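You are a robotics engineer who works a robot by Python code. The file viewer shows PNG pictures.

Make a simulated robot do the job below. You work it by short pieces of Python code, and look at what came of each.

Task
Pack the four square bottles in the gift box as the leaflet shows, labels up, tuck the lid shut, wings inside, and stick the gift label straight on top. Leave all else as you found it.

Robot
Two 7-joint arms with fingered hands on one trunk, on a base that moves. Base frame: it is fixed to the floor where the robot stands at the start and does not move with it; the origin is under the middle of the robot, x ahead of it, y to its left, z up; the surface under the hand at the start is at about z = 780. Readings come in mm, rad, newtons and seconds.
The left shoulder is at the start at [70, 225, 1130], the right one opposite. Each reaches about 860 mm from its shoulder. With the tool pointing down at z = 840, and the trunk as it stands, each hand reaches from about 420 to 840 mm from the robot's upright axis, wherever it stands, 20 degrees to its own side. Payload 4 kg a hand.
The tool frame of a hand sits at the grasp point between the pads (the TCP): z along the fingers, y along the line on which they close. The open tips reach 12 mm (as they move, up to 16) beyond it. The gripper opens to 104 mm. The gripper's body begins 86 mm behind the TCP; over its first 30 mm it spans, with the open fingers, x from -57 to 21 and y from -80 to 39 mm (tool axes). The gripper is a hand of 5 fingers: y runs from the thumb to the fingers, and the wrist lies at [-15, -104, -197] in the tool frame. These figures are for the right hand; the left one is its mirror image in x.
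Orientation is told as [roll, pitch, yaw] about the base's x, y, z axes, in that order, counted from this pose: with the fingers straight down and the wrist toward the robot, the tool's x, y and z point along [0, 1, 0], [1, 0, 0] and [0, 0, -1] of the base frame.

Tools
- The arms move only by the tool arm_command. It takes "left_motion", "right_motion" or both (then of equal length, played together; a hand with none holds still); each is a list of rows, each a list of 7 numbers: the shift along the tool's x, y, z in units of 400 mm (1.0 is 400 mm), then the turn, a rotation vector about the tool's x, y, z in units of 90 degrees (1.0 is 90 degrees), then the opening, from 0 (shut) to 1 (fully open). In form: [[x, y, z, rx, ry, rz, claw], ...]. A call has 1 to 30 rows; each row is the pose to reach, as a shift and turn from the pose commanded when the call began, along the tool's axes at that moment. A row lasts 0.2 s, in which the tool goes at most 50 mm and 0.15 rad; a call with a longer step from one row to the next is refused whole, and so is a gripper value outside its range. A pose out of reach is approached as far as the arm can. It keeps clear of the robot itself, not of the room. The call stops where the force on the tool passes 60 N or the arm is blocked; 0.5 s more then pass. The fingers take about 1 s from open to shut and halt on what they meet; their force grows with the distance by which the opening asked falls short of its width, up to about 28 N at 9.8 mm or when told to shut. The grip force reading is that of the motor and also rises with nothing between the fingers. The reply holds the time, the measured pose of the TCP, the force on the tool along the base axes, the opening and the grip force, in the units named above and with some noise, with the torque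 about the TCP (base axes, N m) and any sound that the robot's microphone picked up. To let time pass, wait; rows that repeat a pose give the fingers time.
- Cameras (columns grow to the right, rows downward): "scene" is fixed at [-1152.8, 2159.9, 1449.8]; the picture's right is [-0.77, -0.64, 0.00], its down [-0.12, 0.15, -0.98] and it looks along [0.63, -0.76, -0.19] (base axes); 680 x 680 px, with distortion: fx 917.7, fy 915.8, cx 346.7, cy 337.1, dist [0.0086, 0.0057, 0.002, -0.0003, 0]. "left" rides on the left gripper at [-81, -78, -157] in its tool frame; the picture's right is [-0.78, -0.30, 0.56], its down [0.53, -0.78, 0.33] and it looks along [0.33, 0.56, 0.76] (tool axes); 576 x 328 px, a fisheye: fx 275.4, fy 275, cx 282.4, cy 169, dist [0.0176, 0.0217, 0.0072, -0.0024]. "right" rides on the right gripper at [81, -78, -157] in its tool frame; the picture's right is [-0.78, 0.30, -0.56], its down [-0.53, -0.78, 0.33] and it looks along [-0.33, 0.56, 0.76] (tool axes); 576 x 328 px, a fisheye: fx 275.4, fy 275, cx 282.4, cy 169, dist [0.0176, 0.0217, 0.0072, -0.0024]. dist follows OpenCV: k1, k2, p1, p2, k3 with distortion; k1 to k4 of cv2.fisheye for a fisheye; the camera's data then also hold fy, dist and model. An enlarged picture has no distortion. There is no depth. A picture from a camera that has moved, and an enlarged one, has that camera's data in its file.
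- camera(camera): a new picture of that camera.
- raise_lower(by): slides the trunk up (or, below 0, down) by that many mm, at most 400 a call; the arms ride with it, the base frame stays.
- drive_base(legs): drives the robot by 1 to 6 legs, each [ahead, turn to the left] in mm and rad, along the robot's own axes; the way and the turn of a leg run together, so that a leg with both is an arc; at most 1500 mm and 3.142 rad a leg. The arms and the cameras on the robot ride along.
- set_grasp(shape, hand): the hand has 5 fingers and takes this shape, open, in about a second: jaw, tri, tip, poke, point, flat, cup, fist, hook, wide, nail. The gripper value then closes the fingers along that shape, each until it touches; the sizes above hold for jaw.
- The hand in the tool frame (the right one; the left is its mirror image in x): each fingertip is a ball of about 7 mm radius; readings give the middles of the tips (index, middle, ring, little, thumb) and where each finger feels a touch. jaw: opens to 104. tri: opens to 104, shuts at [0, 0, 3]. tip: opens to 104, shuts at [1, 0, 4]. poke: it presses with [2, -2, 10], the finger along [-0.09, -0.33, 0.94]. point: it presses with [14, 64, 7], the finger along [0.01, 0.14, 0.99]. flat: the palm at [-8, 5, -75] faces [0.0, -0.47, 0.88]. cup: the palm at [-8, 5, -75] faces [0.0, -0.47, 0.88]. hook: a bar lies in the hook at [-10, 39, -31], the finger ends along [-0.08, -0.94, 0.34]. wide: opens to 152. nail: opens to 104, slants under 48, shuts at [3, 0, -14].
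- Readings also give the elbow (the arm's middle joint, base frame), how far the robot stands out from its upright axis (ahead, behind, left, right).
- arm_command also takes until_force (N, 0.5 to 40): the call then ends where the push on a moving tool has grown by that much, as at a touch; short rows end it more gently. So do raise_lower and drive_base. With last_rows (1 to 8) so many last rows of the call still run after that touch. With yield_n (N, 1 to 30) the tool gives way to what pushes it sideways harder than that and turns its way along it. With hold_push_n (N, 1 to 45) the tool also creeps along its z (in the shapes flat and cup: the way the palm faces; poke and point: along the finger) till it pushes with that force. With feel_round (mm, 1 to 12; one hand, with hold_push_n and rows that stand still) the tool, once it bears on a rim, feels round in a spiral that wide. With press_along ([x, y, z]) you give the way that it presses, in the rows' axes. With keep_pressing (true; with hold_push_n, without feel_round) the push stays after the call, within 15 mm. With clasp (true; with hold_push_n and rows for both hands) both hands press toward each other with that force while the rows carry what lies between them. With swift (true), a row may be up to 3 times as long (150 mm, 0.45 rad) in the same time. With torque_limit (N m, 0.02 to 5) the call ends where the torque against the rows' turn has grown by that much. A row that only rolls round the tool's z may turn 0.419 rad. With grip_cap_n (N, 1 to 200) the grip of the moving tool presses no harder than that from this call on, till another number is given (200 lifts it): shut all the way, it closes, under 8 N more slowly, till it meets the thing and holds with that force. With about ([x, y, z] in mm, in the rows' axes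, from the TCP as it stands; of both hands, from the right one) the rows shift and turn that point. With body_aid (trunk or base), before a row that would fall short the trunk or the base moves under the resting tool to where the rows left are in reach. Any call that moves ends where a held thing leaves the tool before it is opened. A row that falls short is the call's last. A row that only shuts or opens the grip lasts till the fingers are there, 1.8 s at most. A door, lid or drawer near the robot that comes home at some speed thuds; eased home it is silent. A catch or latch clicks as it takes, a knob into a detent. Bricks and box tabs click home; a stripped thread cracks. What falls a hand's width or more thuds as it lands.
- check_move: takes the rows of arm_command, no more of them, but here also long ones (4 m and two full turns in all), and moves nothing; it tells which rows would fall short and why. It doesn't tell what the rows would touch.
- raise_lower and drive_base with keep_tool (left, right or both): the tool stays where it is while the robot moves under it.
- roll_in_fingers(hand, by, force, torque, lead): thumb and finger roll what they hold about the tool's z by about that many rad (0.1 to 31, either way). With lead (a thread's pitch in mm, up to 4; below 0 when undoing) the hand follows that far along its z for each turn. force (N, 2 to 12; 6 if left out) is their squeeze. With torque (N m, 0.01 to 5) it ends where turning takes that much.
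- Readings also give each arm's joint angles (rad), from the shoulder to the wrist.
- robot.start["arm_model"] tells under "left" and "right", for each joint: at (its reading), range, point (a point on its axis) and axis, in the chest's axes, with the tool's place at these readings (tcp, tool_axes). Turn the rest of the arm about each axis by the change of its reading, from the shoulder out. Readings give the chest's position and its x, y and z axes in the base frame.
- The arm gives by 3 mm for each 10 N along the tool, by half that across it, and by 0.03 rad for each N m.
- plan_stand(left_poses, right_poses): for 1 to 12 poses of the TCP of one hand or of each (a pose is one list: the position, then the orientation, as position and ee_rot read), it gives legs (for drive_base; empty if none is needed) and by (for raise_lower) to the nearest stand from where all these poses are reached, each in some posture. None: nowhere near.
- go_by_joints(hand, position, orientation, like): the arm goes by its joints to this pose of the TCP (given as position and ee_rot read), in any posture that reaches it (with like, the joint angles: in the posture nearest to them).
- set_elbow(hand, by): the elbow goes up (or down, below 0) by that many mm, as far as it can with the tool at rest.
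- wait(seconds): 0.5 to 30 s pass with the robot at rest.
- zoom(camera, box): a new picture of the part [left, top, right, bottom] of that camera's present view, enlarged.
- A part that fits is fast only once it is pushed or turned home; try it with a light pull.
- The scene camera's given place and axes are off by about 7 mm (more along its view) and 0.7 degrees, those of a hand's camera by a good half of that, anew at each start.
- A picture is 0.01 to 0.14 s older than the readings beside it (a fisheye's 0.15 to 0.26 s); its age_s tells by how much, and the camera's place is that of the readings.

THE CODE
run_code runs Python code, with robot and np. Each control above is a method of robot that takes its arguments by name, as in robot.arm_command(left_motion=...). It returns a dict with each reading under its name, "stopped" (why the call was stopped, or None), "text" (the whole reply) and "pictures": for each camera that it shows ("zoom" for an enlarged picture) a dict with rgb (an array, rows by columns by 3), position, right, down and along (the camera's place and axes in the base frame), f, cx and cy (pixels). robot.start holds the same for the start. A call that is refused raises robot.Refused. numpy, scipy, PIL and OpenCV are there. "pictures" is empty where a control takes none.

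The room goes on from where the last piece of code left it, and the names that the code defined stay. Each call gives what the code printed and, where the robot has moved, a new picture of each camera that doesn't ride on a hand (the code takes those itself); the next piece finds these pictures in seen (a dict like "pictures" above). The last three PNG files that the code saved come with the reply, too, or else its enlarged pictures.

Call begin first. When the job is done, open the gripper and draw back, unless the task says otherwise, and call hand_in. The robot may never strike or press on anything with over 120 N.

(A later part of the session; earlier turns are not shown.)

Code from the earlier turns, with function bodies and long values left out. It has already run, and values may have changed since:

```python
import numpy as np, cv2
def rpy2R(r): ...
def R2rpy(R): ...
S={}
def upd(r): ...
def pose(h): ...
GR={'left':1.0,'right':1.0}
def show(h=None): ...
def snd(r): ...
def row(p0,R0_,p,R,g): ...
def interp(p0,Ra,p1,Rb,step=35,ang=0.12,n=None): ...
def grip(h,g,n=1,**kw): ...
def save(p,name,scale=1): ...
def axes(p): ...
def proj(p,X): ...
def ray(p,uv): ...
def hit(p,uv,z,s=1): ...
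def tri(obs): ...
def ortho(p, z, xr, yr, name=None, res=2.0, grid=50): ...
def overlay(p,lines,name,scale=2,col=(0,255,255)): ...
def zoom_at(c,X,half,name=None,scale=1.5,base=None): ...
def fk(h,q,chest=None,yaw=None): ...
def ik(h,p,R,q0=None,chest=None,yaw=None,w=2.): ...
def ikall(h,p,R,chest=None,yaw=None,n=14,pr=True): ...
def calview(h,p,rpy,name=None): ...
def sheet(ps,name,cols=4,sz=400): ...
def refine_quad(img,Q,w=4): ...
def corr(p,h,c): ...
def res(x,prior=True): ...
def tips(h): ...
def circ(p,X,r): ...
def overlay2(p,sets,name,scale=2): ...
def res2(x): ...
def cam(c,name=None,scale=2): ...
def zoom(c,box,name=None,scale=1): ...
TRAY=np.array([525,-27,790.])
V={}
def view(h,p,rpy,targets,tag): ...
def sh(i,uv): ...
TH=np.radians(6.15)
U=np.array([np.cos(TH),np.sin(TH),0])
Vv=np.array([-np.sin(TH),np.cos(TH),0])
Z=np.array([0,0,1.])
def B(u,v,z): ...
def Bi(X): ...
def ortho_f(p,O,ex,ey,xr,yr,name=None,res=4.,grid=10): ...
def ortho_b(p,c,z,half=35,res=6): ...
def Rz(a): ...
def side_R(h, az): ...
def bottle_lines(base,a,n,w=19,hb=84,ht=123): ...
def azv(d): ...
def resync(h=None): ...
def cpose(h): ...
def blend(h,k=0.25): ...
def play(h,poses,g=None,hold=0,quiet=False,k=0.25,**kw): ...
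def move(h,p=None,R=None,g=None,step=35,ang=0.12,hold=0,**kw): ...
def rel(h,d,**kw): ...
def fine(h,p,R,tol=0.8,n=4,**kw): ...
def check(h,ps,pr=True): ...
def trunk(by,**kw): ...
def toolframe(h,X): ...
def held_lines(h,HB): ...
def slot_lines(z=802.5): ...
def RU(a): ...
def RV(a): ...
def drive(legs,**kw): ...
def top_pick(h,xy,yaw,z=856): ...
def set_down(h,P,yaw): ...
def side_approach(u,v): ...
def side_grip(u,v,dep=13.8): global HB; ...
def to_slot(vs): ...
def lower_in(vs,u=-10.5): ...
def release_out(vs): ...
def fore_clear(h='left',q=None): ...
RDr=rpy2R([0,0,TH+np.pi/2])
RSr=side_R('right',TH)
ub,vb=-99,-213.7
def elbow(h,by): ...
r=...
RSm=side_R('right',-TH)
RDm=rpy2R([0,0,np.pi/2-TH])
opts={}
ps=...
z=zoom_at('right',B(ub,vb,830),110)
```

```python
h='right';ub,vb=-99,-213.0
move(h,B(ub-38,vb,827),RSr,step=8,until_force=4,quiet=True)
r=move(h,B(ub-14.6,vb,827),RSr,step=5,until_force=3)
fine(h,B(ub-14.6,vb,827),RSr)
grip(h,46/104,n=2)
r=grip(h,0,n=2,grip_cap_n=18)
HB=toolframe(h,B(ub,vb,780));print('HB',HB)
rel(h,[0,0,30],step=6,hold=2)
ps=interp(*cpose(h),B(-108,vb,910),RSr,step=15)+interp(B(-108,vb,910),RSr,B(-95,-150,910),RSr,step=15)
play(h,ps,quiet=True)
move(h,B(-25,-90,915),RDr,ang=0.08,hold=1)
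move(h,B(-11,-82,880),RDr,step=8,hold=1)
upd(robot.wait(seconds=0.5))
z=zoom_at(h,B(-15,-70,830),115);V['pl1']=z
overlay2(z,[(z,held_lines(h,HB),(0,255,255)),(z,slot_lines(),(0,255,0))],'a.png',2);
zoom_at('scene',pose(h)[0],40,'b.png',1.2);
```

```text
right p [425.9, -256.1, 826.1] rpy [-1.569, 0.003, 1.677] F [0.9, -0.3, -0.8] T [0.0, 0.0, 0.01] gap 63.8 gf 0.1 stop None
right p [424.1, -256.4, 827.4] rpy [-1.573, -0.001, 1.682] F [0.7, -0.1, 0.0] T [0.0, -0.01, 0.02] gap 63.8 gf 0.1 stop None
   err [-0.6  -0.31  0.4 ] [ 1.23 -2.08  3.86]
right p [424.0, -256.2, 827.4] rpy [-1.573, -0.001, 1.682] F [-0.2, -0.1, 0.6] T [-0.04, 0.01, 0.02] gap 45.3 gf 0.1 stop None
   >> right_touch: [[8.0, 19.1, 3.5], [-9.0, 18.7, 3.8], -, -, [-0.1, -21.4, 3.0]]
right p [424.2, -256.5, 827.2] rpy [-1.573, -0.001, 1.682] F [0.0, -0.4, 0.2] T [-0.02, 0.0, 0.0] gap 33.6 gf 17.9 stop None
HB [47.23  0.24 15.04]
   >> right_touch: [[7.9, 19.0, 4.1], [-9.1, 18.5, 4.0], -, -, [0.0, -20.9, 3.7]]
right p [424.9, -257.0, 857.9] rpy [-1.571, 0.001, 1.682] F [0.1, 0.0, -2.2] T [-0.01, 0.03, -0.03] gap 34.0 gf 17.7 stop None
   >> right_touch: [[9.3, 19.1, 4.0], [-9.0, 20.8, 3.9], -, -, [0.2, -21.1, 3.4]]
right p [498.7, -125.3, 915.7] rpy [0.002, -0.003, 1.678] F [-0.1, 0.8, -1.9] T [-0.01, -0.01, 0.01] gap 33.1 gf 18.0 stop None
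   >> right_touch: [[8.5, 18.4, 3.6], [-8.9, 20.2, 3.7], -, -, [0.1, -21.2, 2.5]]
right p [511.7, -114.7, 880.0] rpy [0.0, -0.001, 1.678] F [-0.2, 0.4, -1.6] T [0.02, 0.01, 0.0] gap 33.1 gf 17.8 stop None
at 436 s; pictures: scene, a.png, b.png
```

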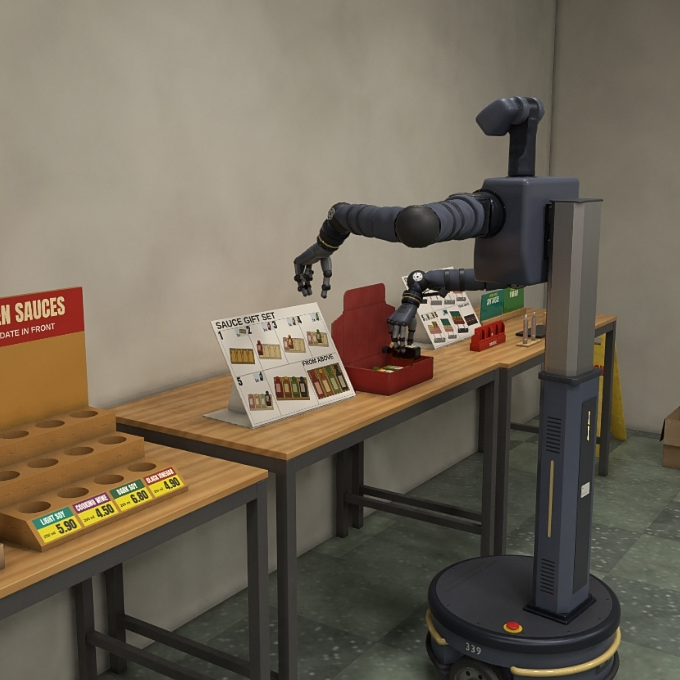

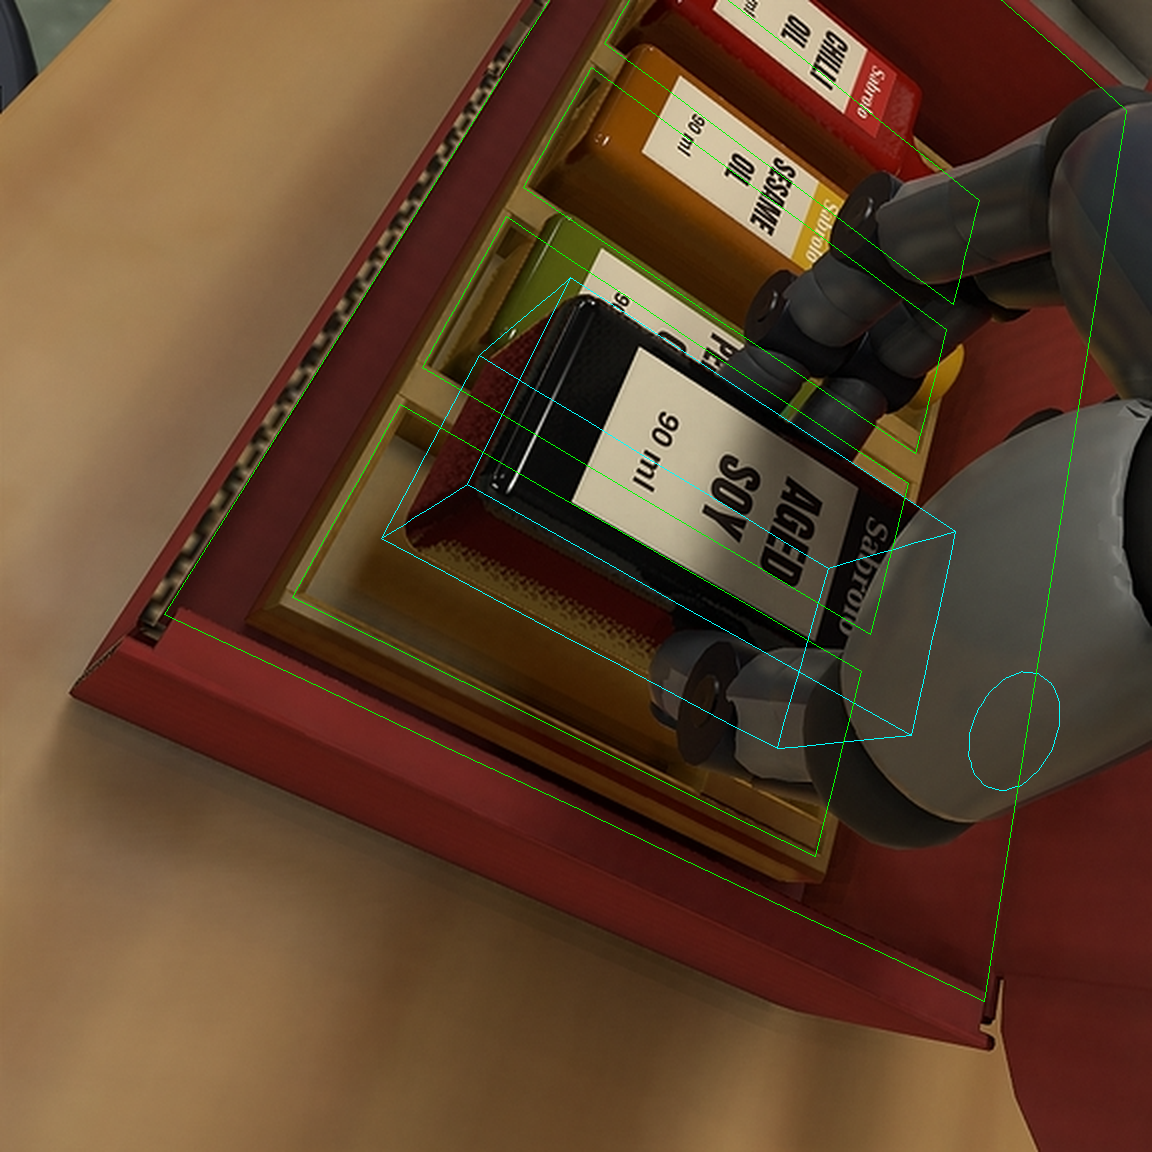

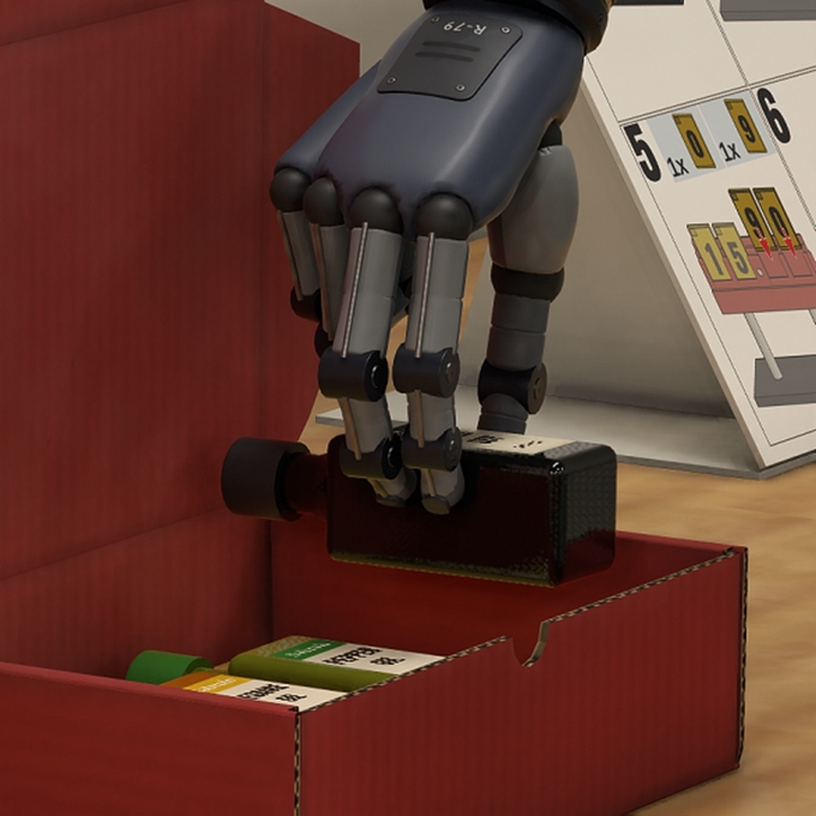

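```python
R4=RU(np.radians(-2))@RDr
move(h,B(-11.5,-81.3,852),R4,step=6,until_force=3,quiet=True)
fine(h,B(-11.5,-81.3,847),R4)
r=move(h,B(-11.5,-81.3,818),R4,step=1.5,until_force=3)
print(Bi(pose(h)[0]))
upd(robot.wait(seconds=0.5));print(S.get('right_touch'),S['right_wrist_force'])
z=zoom_at(h,B(-20,-75,815),100);V['pl2']=z
overlay2(z,[(z,held_lines(h,HB),(0,255,255)),(z,slot_lines(),(0,255,0))],'a.png',2);
zoom_at('scene',pose(h)[0],30,'b.png',1.2);
```

```text
right p [512.9, -115.5, 847.8] rpy [0.004, 0.036, 1.681] F [0.2, -0.4, -1.7] T [0.0, -0.01, 0.01] gap 33.0 gf 18.6 stop None
   err [ 0.79 -1.29  0.8 ] [-1.52  3.86  2.72]
   >> right_touch: [[8.8, 19.1, 4.6], [-7.6, 19.6, 3.9], -, -, [0.4, -20.8, 3.2]]
   >> stopped in row 14 (right hand): the force on the tool changed by as much as was asked; the commanded pose now lies on the row's line, as far along as the tool got
right p [512.0, -113.3, 832.0] rpy [0.004, 0.036, 1.681] F [-0.7, -0.4, -1.8] T [0.0, 0.0, 0.02] gap 32.9 gf 18.4 stop stopped in row 14 (right hand): the force on the tool changed by as much as was asked; the commanded pose now lies on the row's line, as far along as the tool got
[-11.51 -80.38 832.  ]
[[9.0, 19.2, 4.4], [-9.0, 20.0, 4.3], None, None, [0.6, -20.7, 2.9]] [-0.2, -0.1, -1.9]
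at 444 s; pictures: scene, a.png, b.png
```

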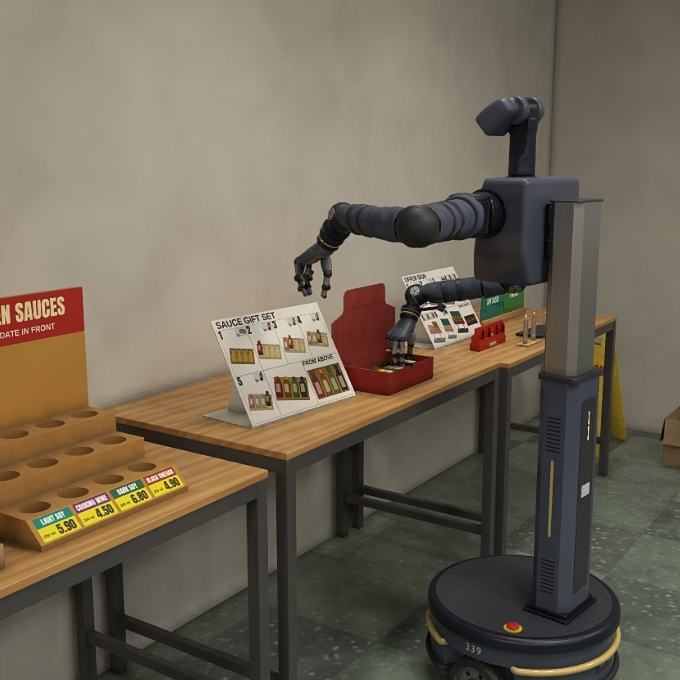

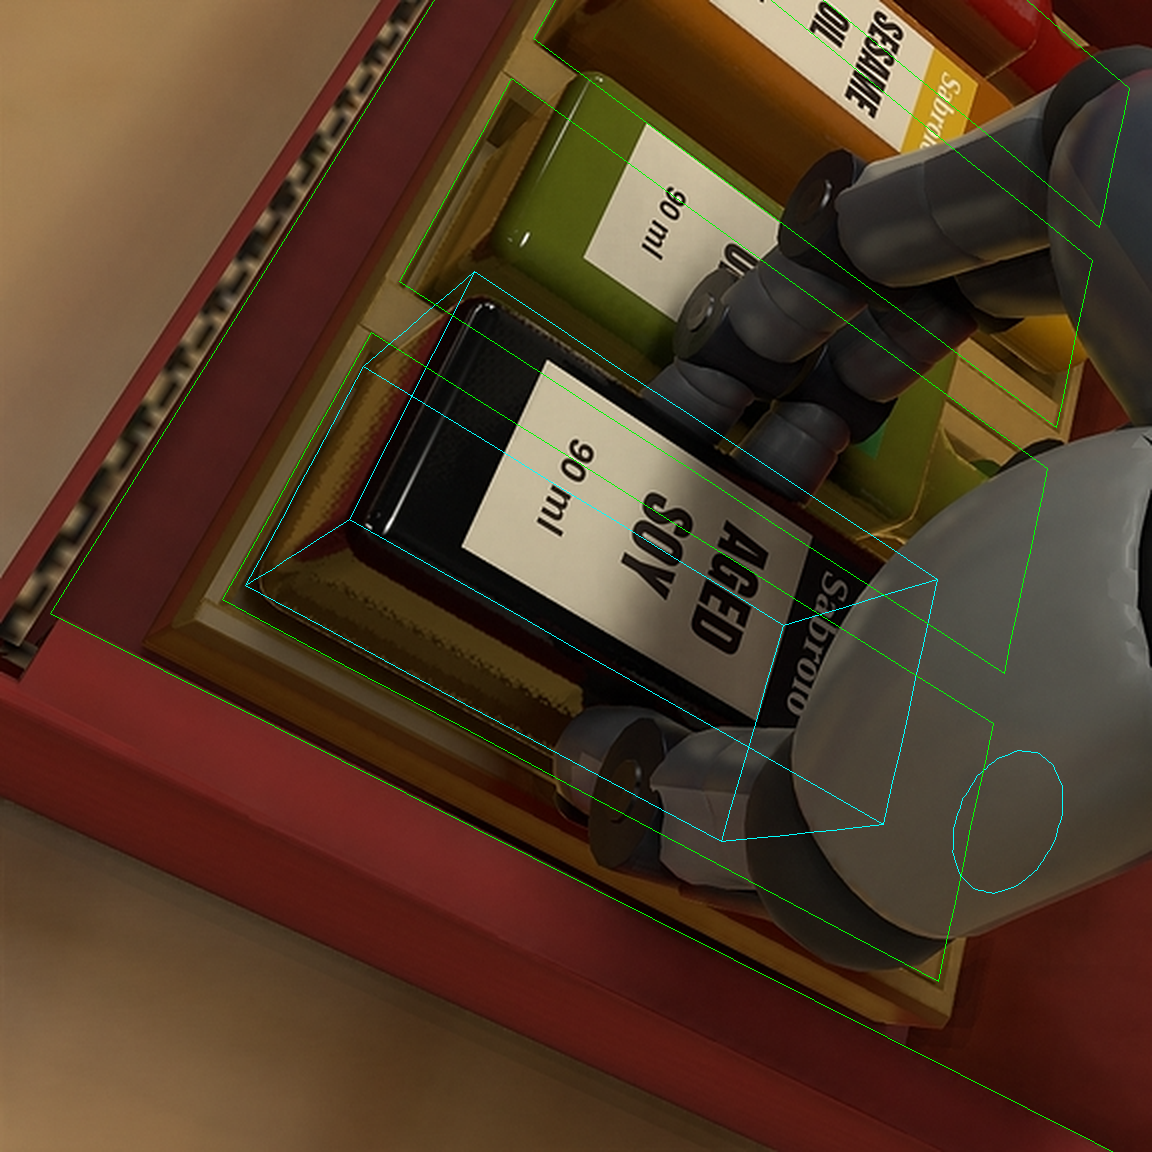

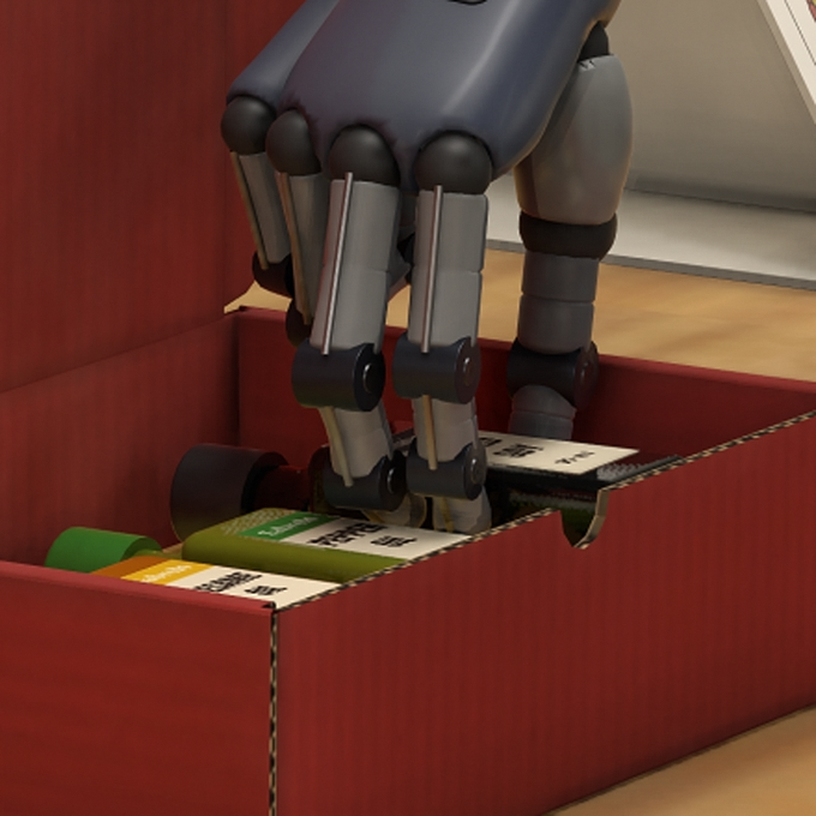

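```python
for zz in (829.5,827.5,825.5,823.5):
    r=move(h,B(-11.5,-81.8,zz),R4,step=1,hold=2,k=0,quiet=True)
    print(Bi(pose(h)[0]),S['right_wrist_force'],S['right_wrist_torque'],S.get('right_touch'),S['right_finger_gap'])
    if np.linalg.norm(np.array(S['right_wrist_force'])-[0,0,-1.9])>4.5: break
z=zoom_at(h,B(-20,-75,815),100);V['pl2']=z
overlay2(z,[(z,held_lines(h,HB),(0,255,255)),(z,slot_lines(),(0,255,0))],'a.png',2);
zoom_at('scene',pose(h)[0],30,'b.png',1.2);
```

```text
[-11.84 -83.46 830.5 ] [-0.2, -0.7, -0.5] [0.03, 0.0, 0.01] [[8.8, 19.0, 3.5], [-8.4, 21.4, 4.4], None, None, [-0.3, -20.9, 3.3]] 32.9
[-10.12 -83.35 828.2 ] [-0.6, -1.5, 3.2] [0.17, -0.01, -0.01] [[9.0, 19.8, 4.0], [-8.0, 25.7, 2.5], None, None, [0.7, -20.1, 2.8]] 32.7
at 446 s; pictures: scene, a.png, b.png
```

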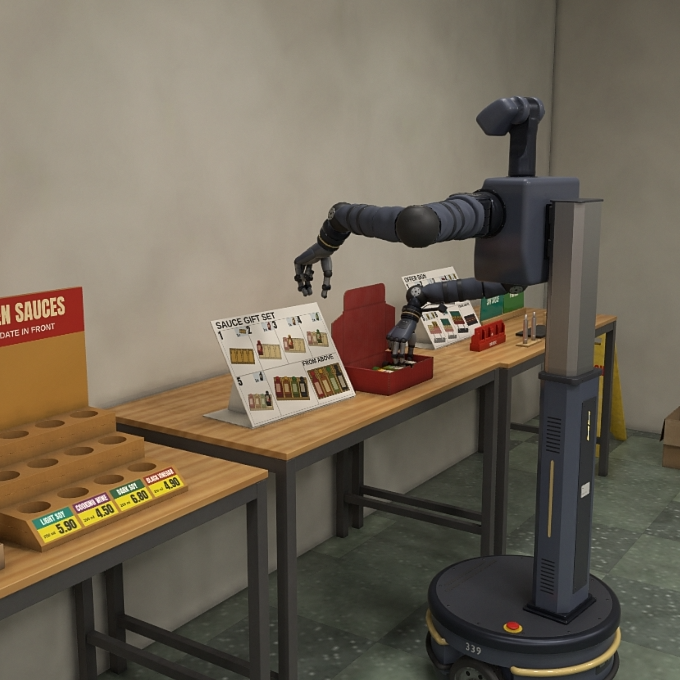

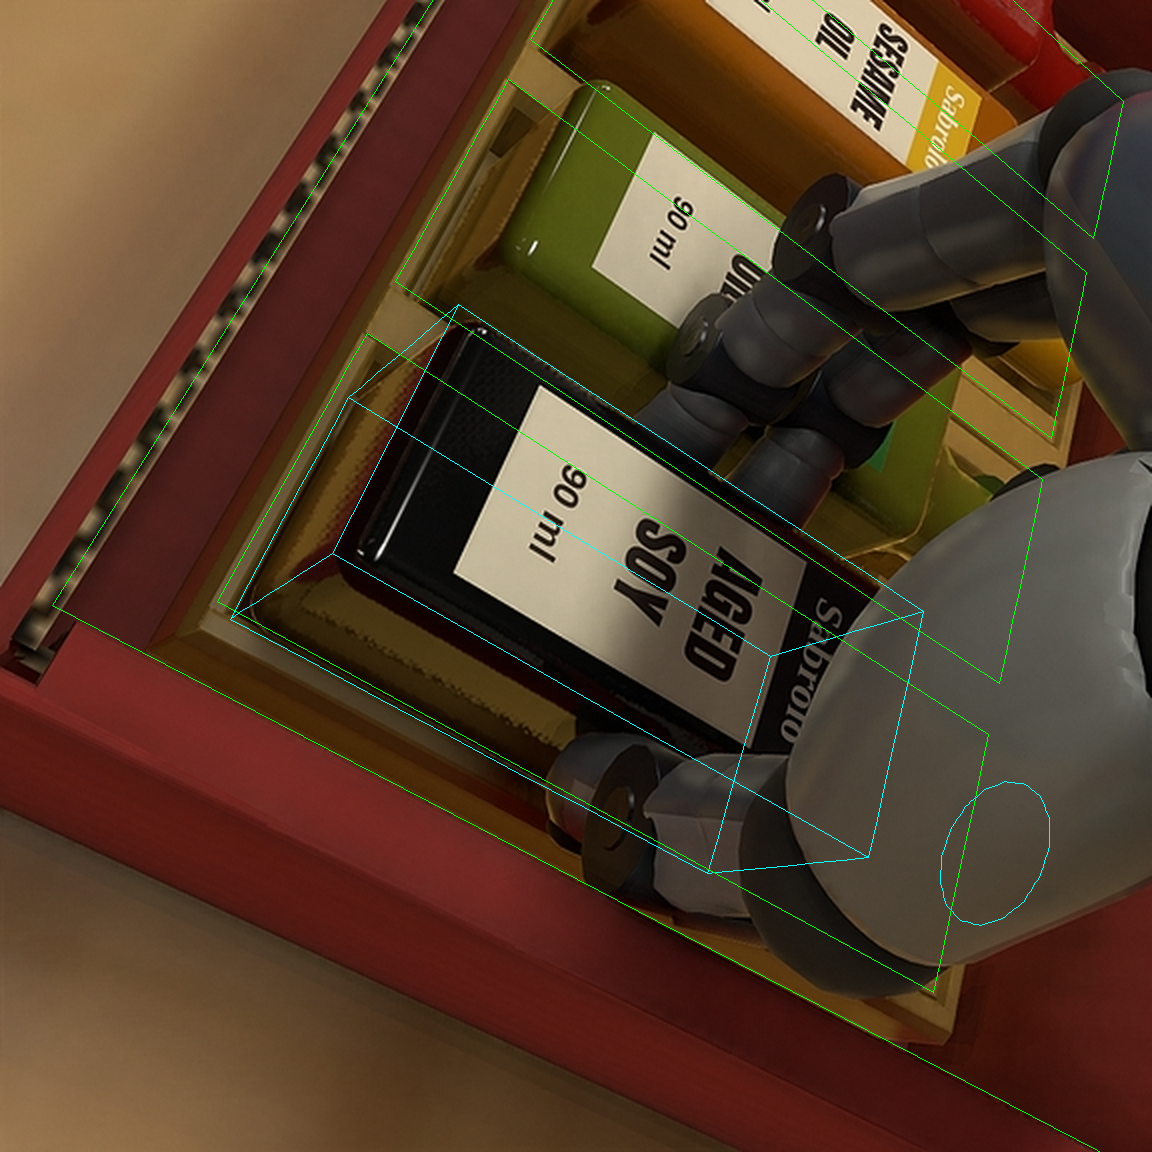

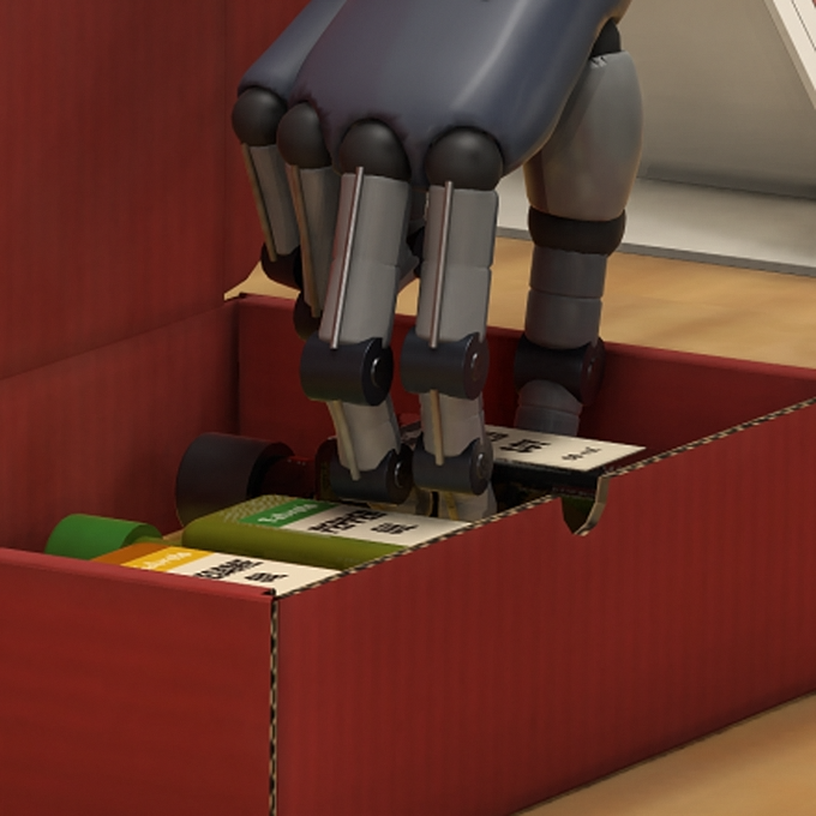

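```python
move(h,B(-11.3,-81.8,829),R4,step=1,hold=1,k=0,quiet=True)
grip(h,40/104,n=4);print(S['right_fingertips'])
r=rel(h,22*Z+1*Vv,step=3,until_force=4)
if not r['stopped']:
    move(h,B(-25,-60,930),RDr,step=12,quiet=True)
view('right',[440,-110,1000],[0,0,0.115],[('t',TRAY+[0,0,20],120)],'v8')
z=V['v8t'];overlay2(z,[(z,slot_lines(),(0,255,0))],'a.png',2);
ortho_f(z,B(0,0,825.5),U,Vv,(-100,100),(-150,150),'b.png',res=5);
```

```text
>> right_touch: [-, [-8.1, 38.4, 2.4], -, -, [0.7, -43.5, -16.5]]
right p [513.3, -115.8, 828.6] rpy [-0.01, 0.036, 1.682] F [-0.2, 0.8, 3.1] T [0.1, -0.04, -0.07] gap 38.5 gf 0.1 stop None
[[8.9, 26.4, 4.1], [-7.9, 25.7, 3.2], [-25.4, -4.3, -65.3], [-36.7, -5.0, -70.4], [1.1, -26.6, 3.3]]
right p [512.2, -114.2, 850.2] rpy [-0.009, 0.038, 1.682] F [0.7, 0.8, 0.3] T [0.01, -0.02, -0.01] gap 40.8 gf 0.1 stop None
right p [439.0, -111.2, 998.8] rpy [0.005, 0.0, 0.11] F [0.5, -0.7, 0.6] T [-0.02, -0.03, -0.01] gap 40.5 gf 0.0 stop None
at 456 s; pictures: scene, a.png, b.png
```

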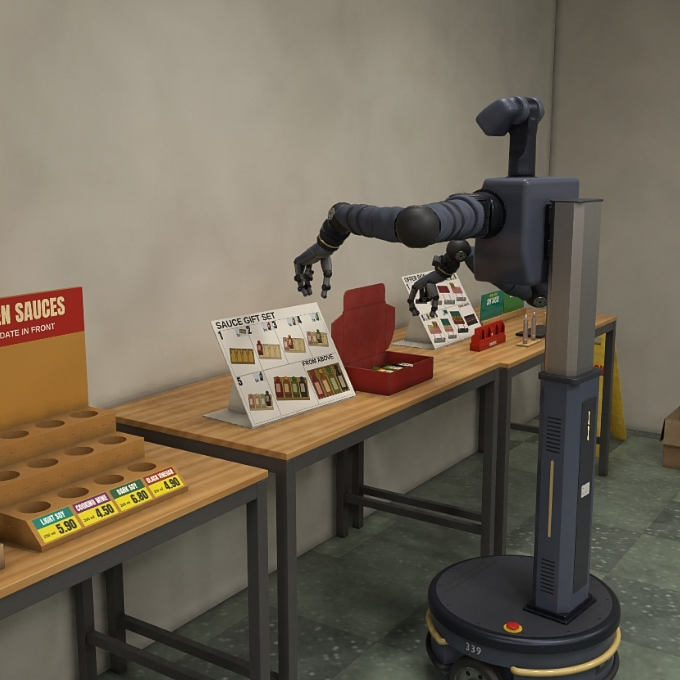

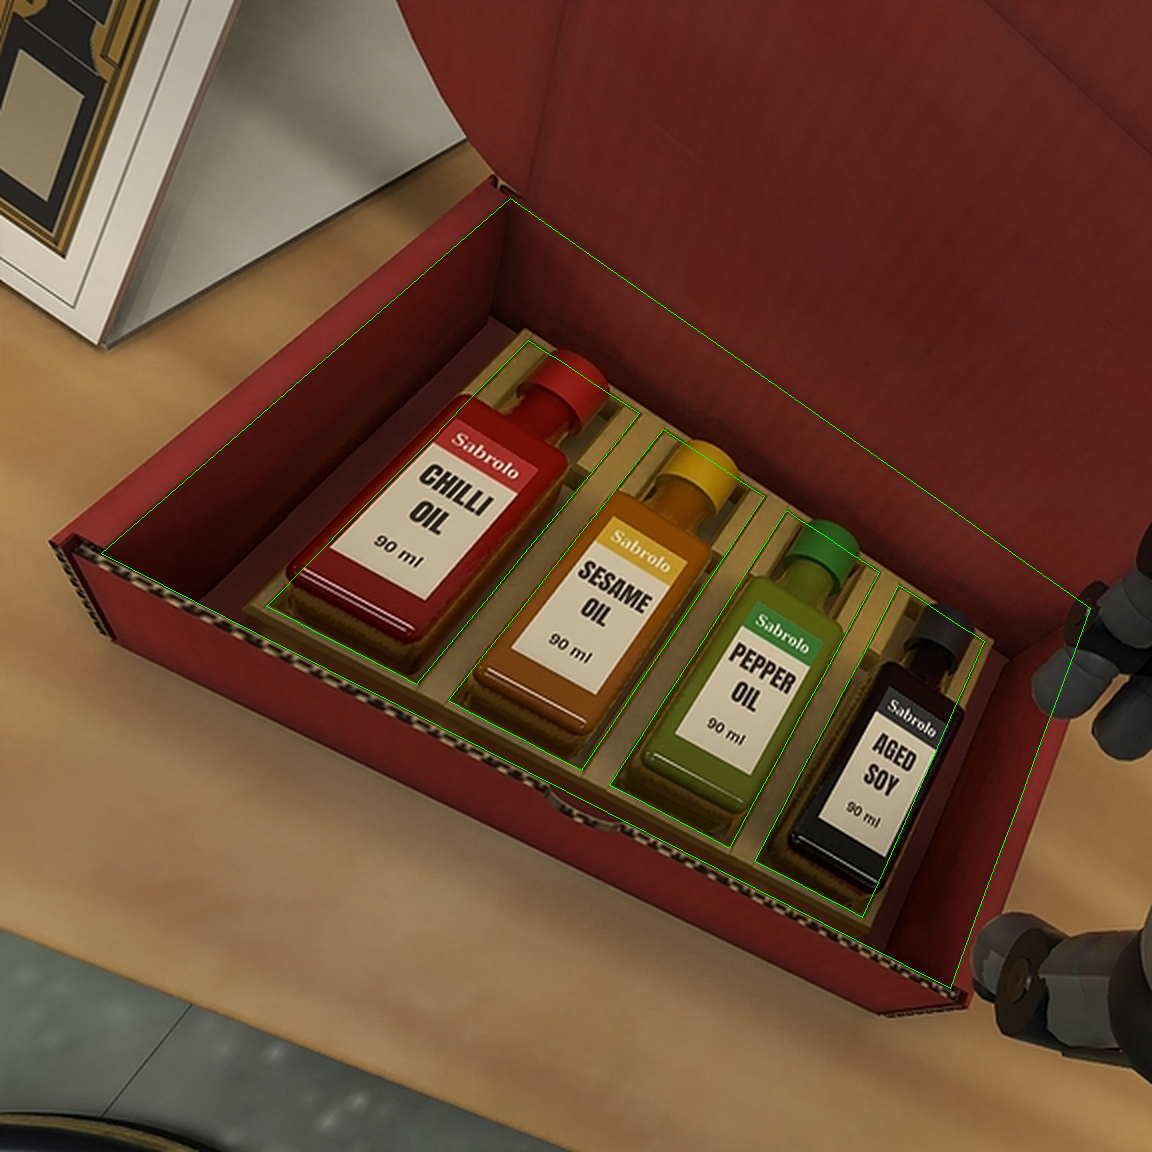

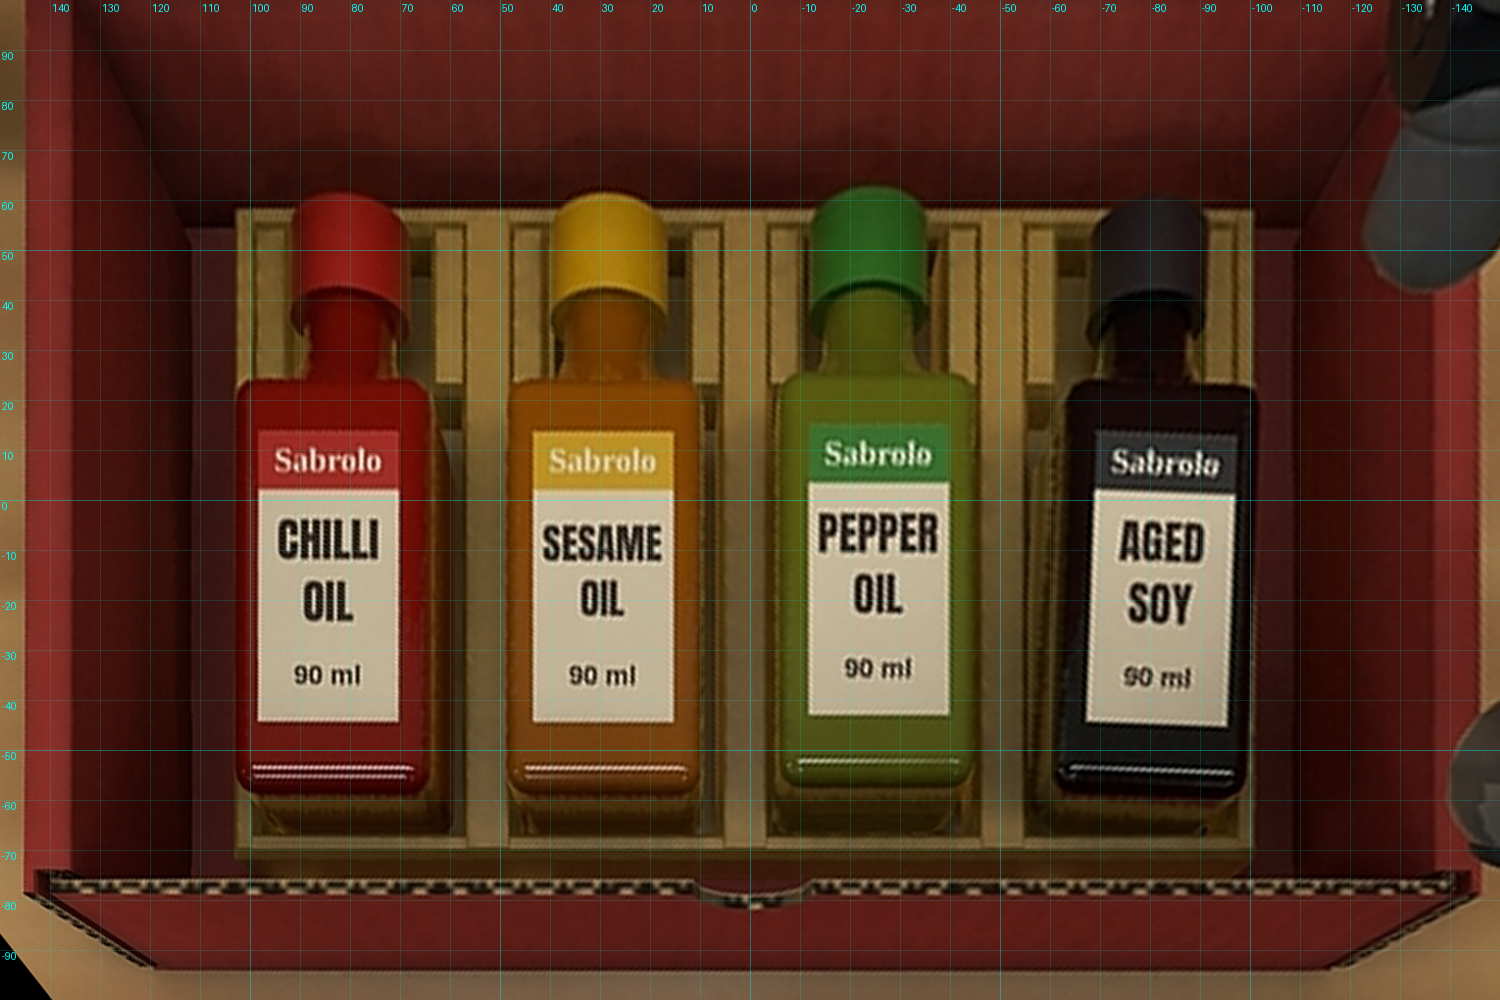

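```python
LIDC=B(84,0,960)
view('right',[400,-170,1080],[0,-0.45,0.115],[('l',LIDC,150)],'v9')
z=V['v9l'];save(z,'a.png',2)
ortho_f(V['v9'],B(83,0,850),Z,Vv,(-10,240),(-210,210),'b.png',res=3.5);
ortho_f(z,B(83,0,850),Z,Vv,(-10,240),(-210,210),'c.png',res=3.5);
```

```text
>> right hand out of reach, approached as far as the arm can: row 3 (row 3: joint 4 at its end (1 is at the shoulder); short by 26.0 mm and 0.105 rad)
right p [420.7, -141.6, 1041.3] rpy [0.002, -0.234, 0.117] F [0.1, 0.1, -0.5] T [0.01, 0.03, 0.01] gap 40.5 gf 0.2 stop None
at 458 s; pictures: scene, a.png, b.png, c.png
```

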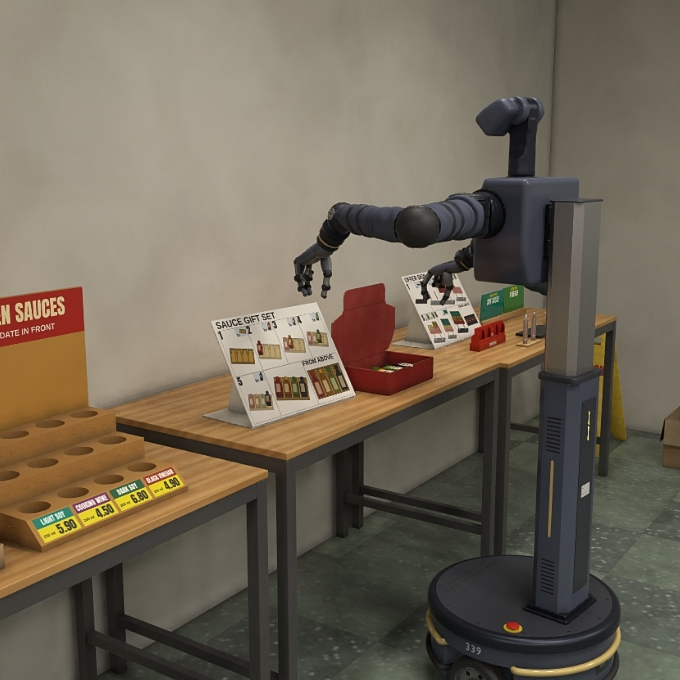

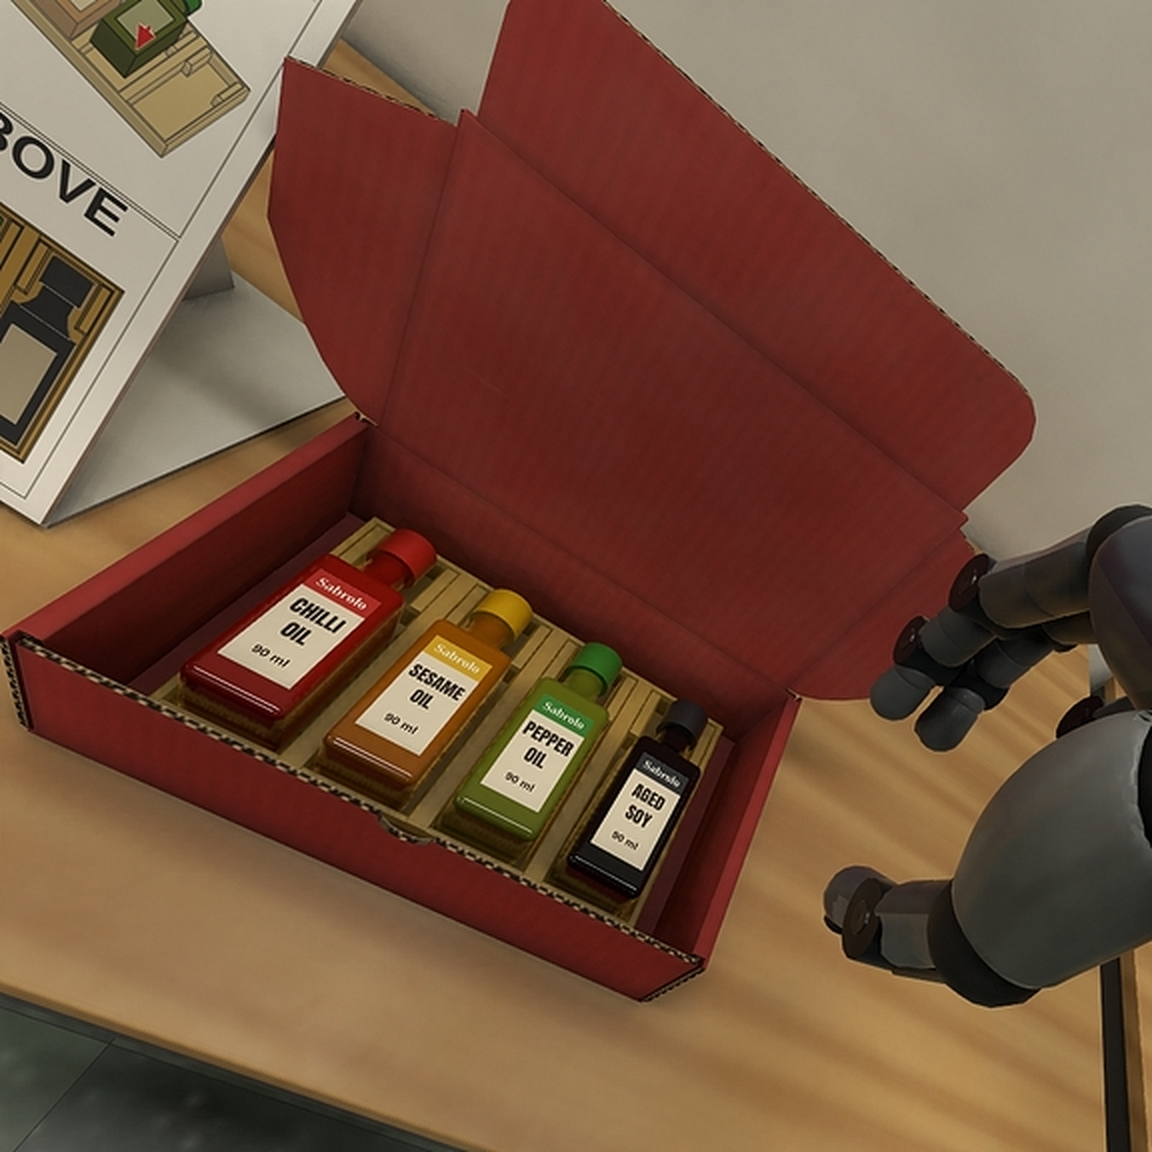

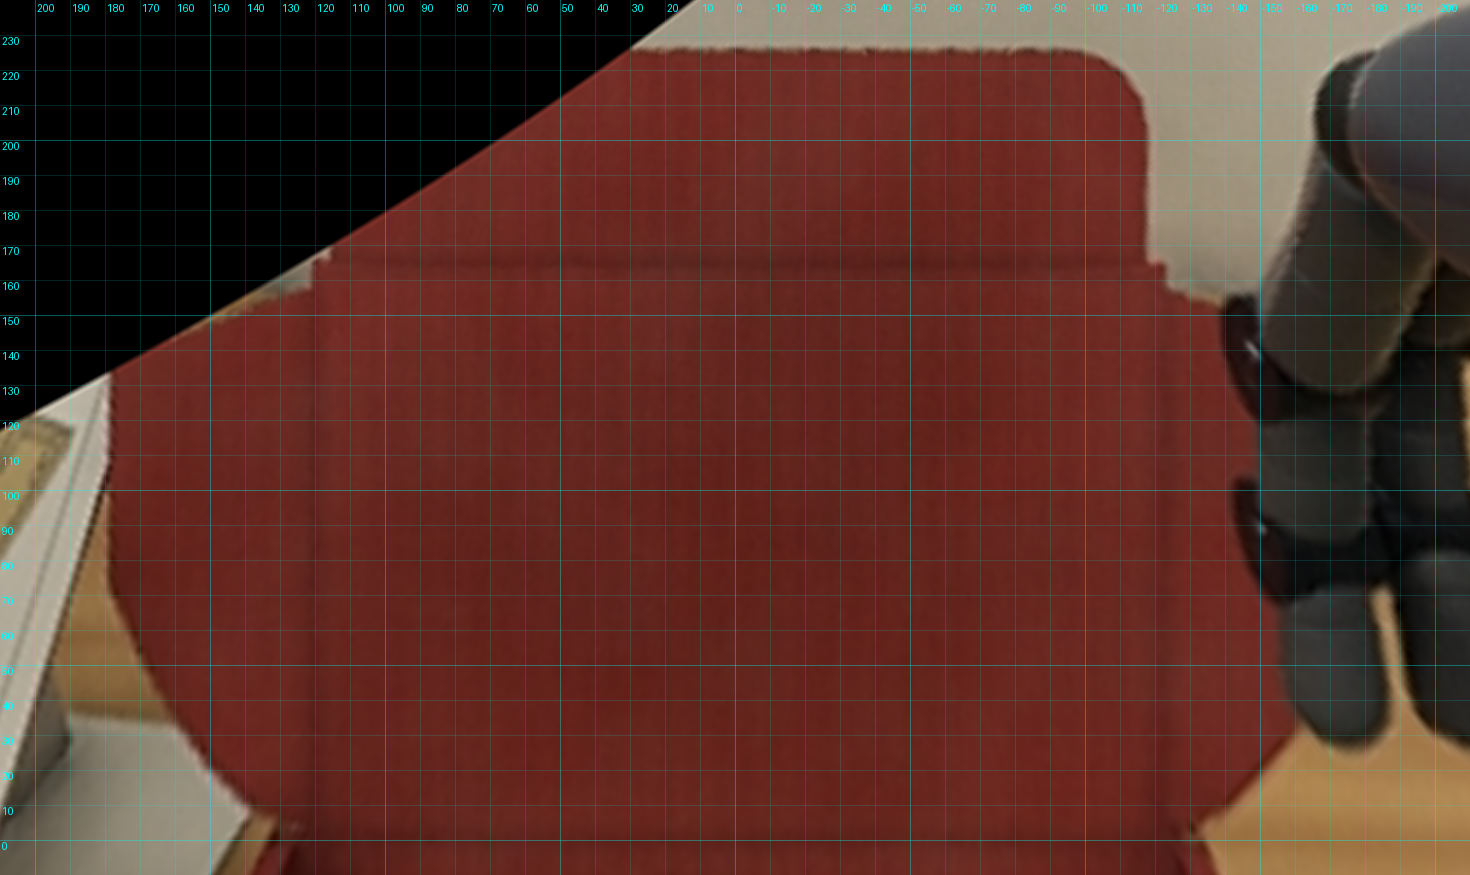

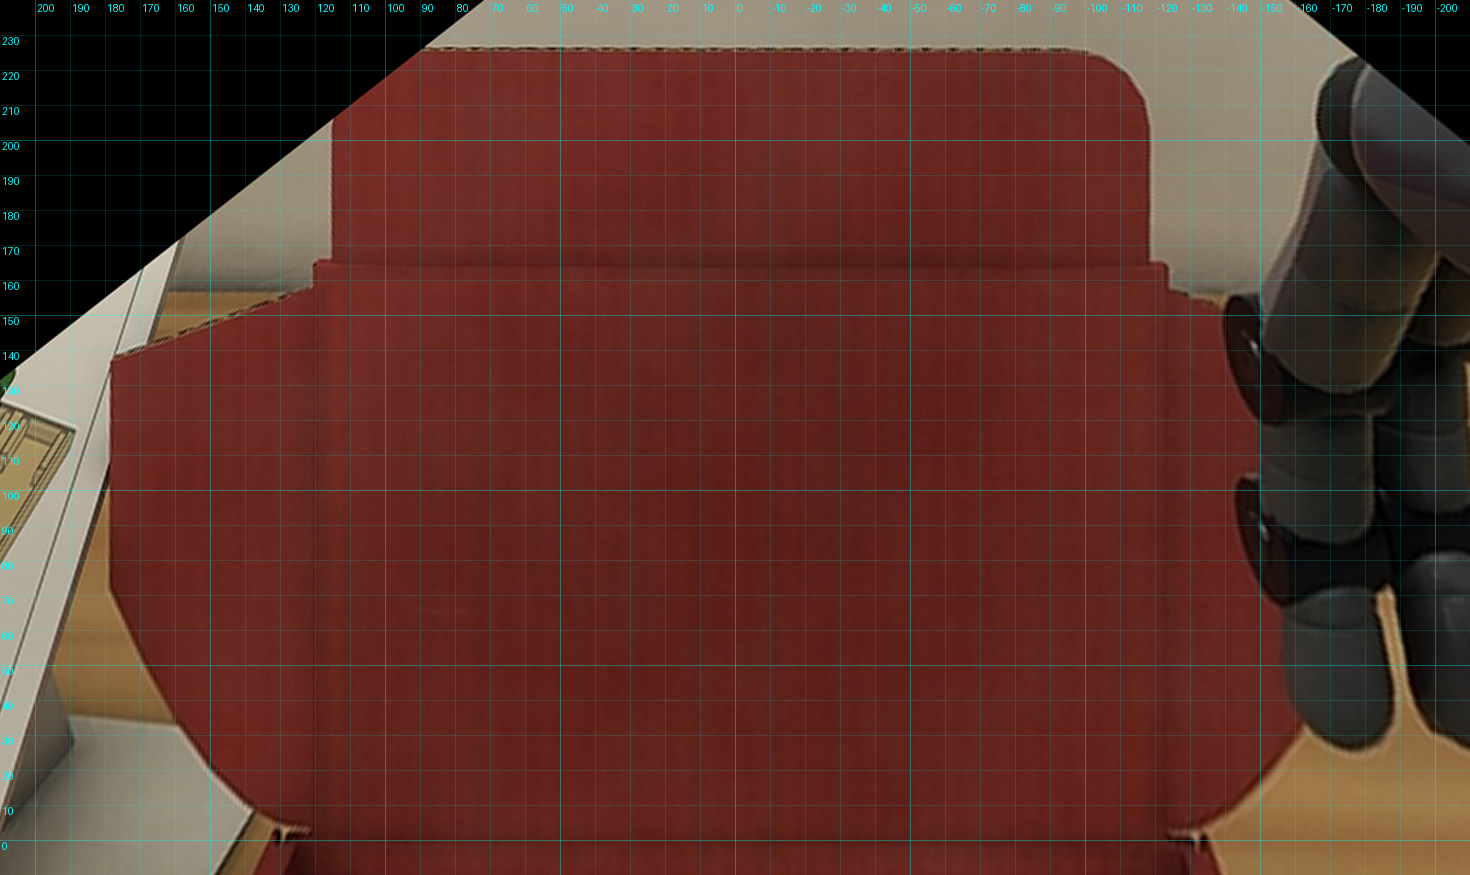

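```python
move('right',[450,-260,1000],[0,0,0.62],quiet=True)
r=upd(robot.set_grasp(shape='point',hand='right'));GR['right']=1.0;print(S['right_fingertips'],S['right_finger_gap'])
zs=zoom_at('scene',pose('right')[0]+[0,0,50],45,'c.png',1.5)
zb=zoom('scene',[300,260,460,420],'d.png',2)
```

```text
[[13.7, 65.9, -1.3], [-10.7, -7.8, -51.9], [-25.8, -10.2, -57.2], [-36.7, -10.3, -61.9], [19.4, 32.7, -26.1]] 0.2
at 461 s; pictures: scene, c.png, d.png
```

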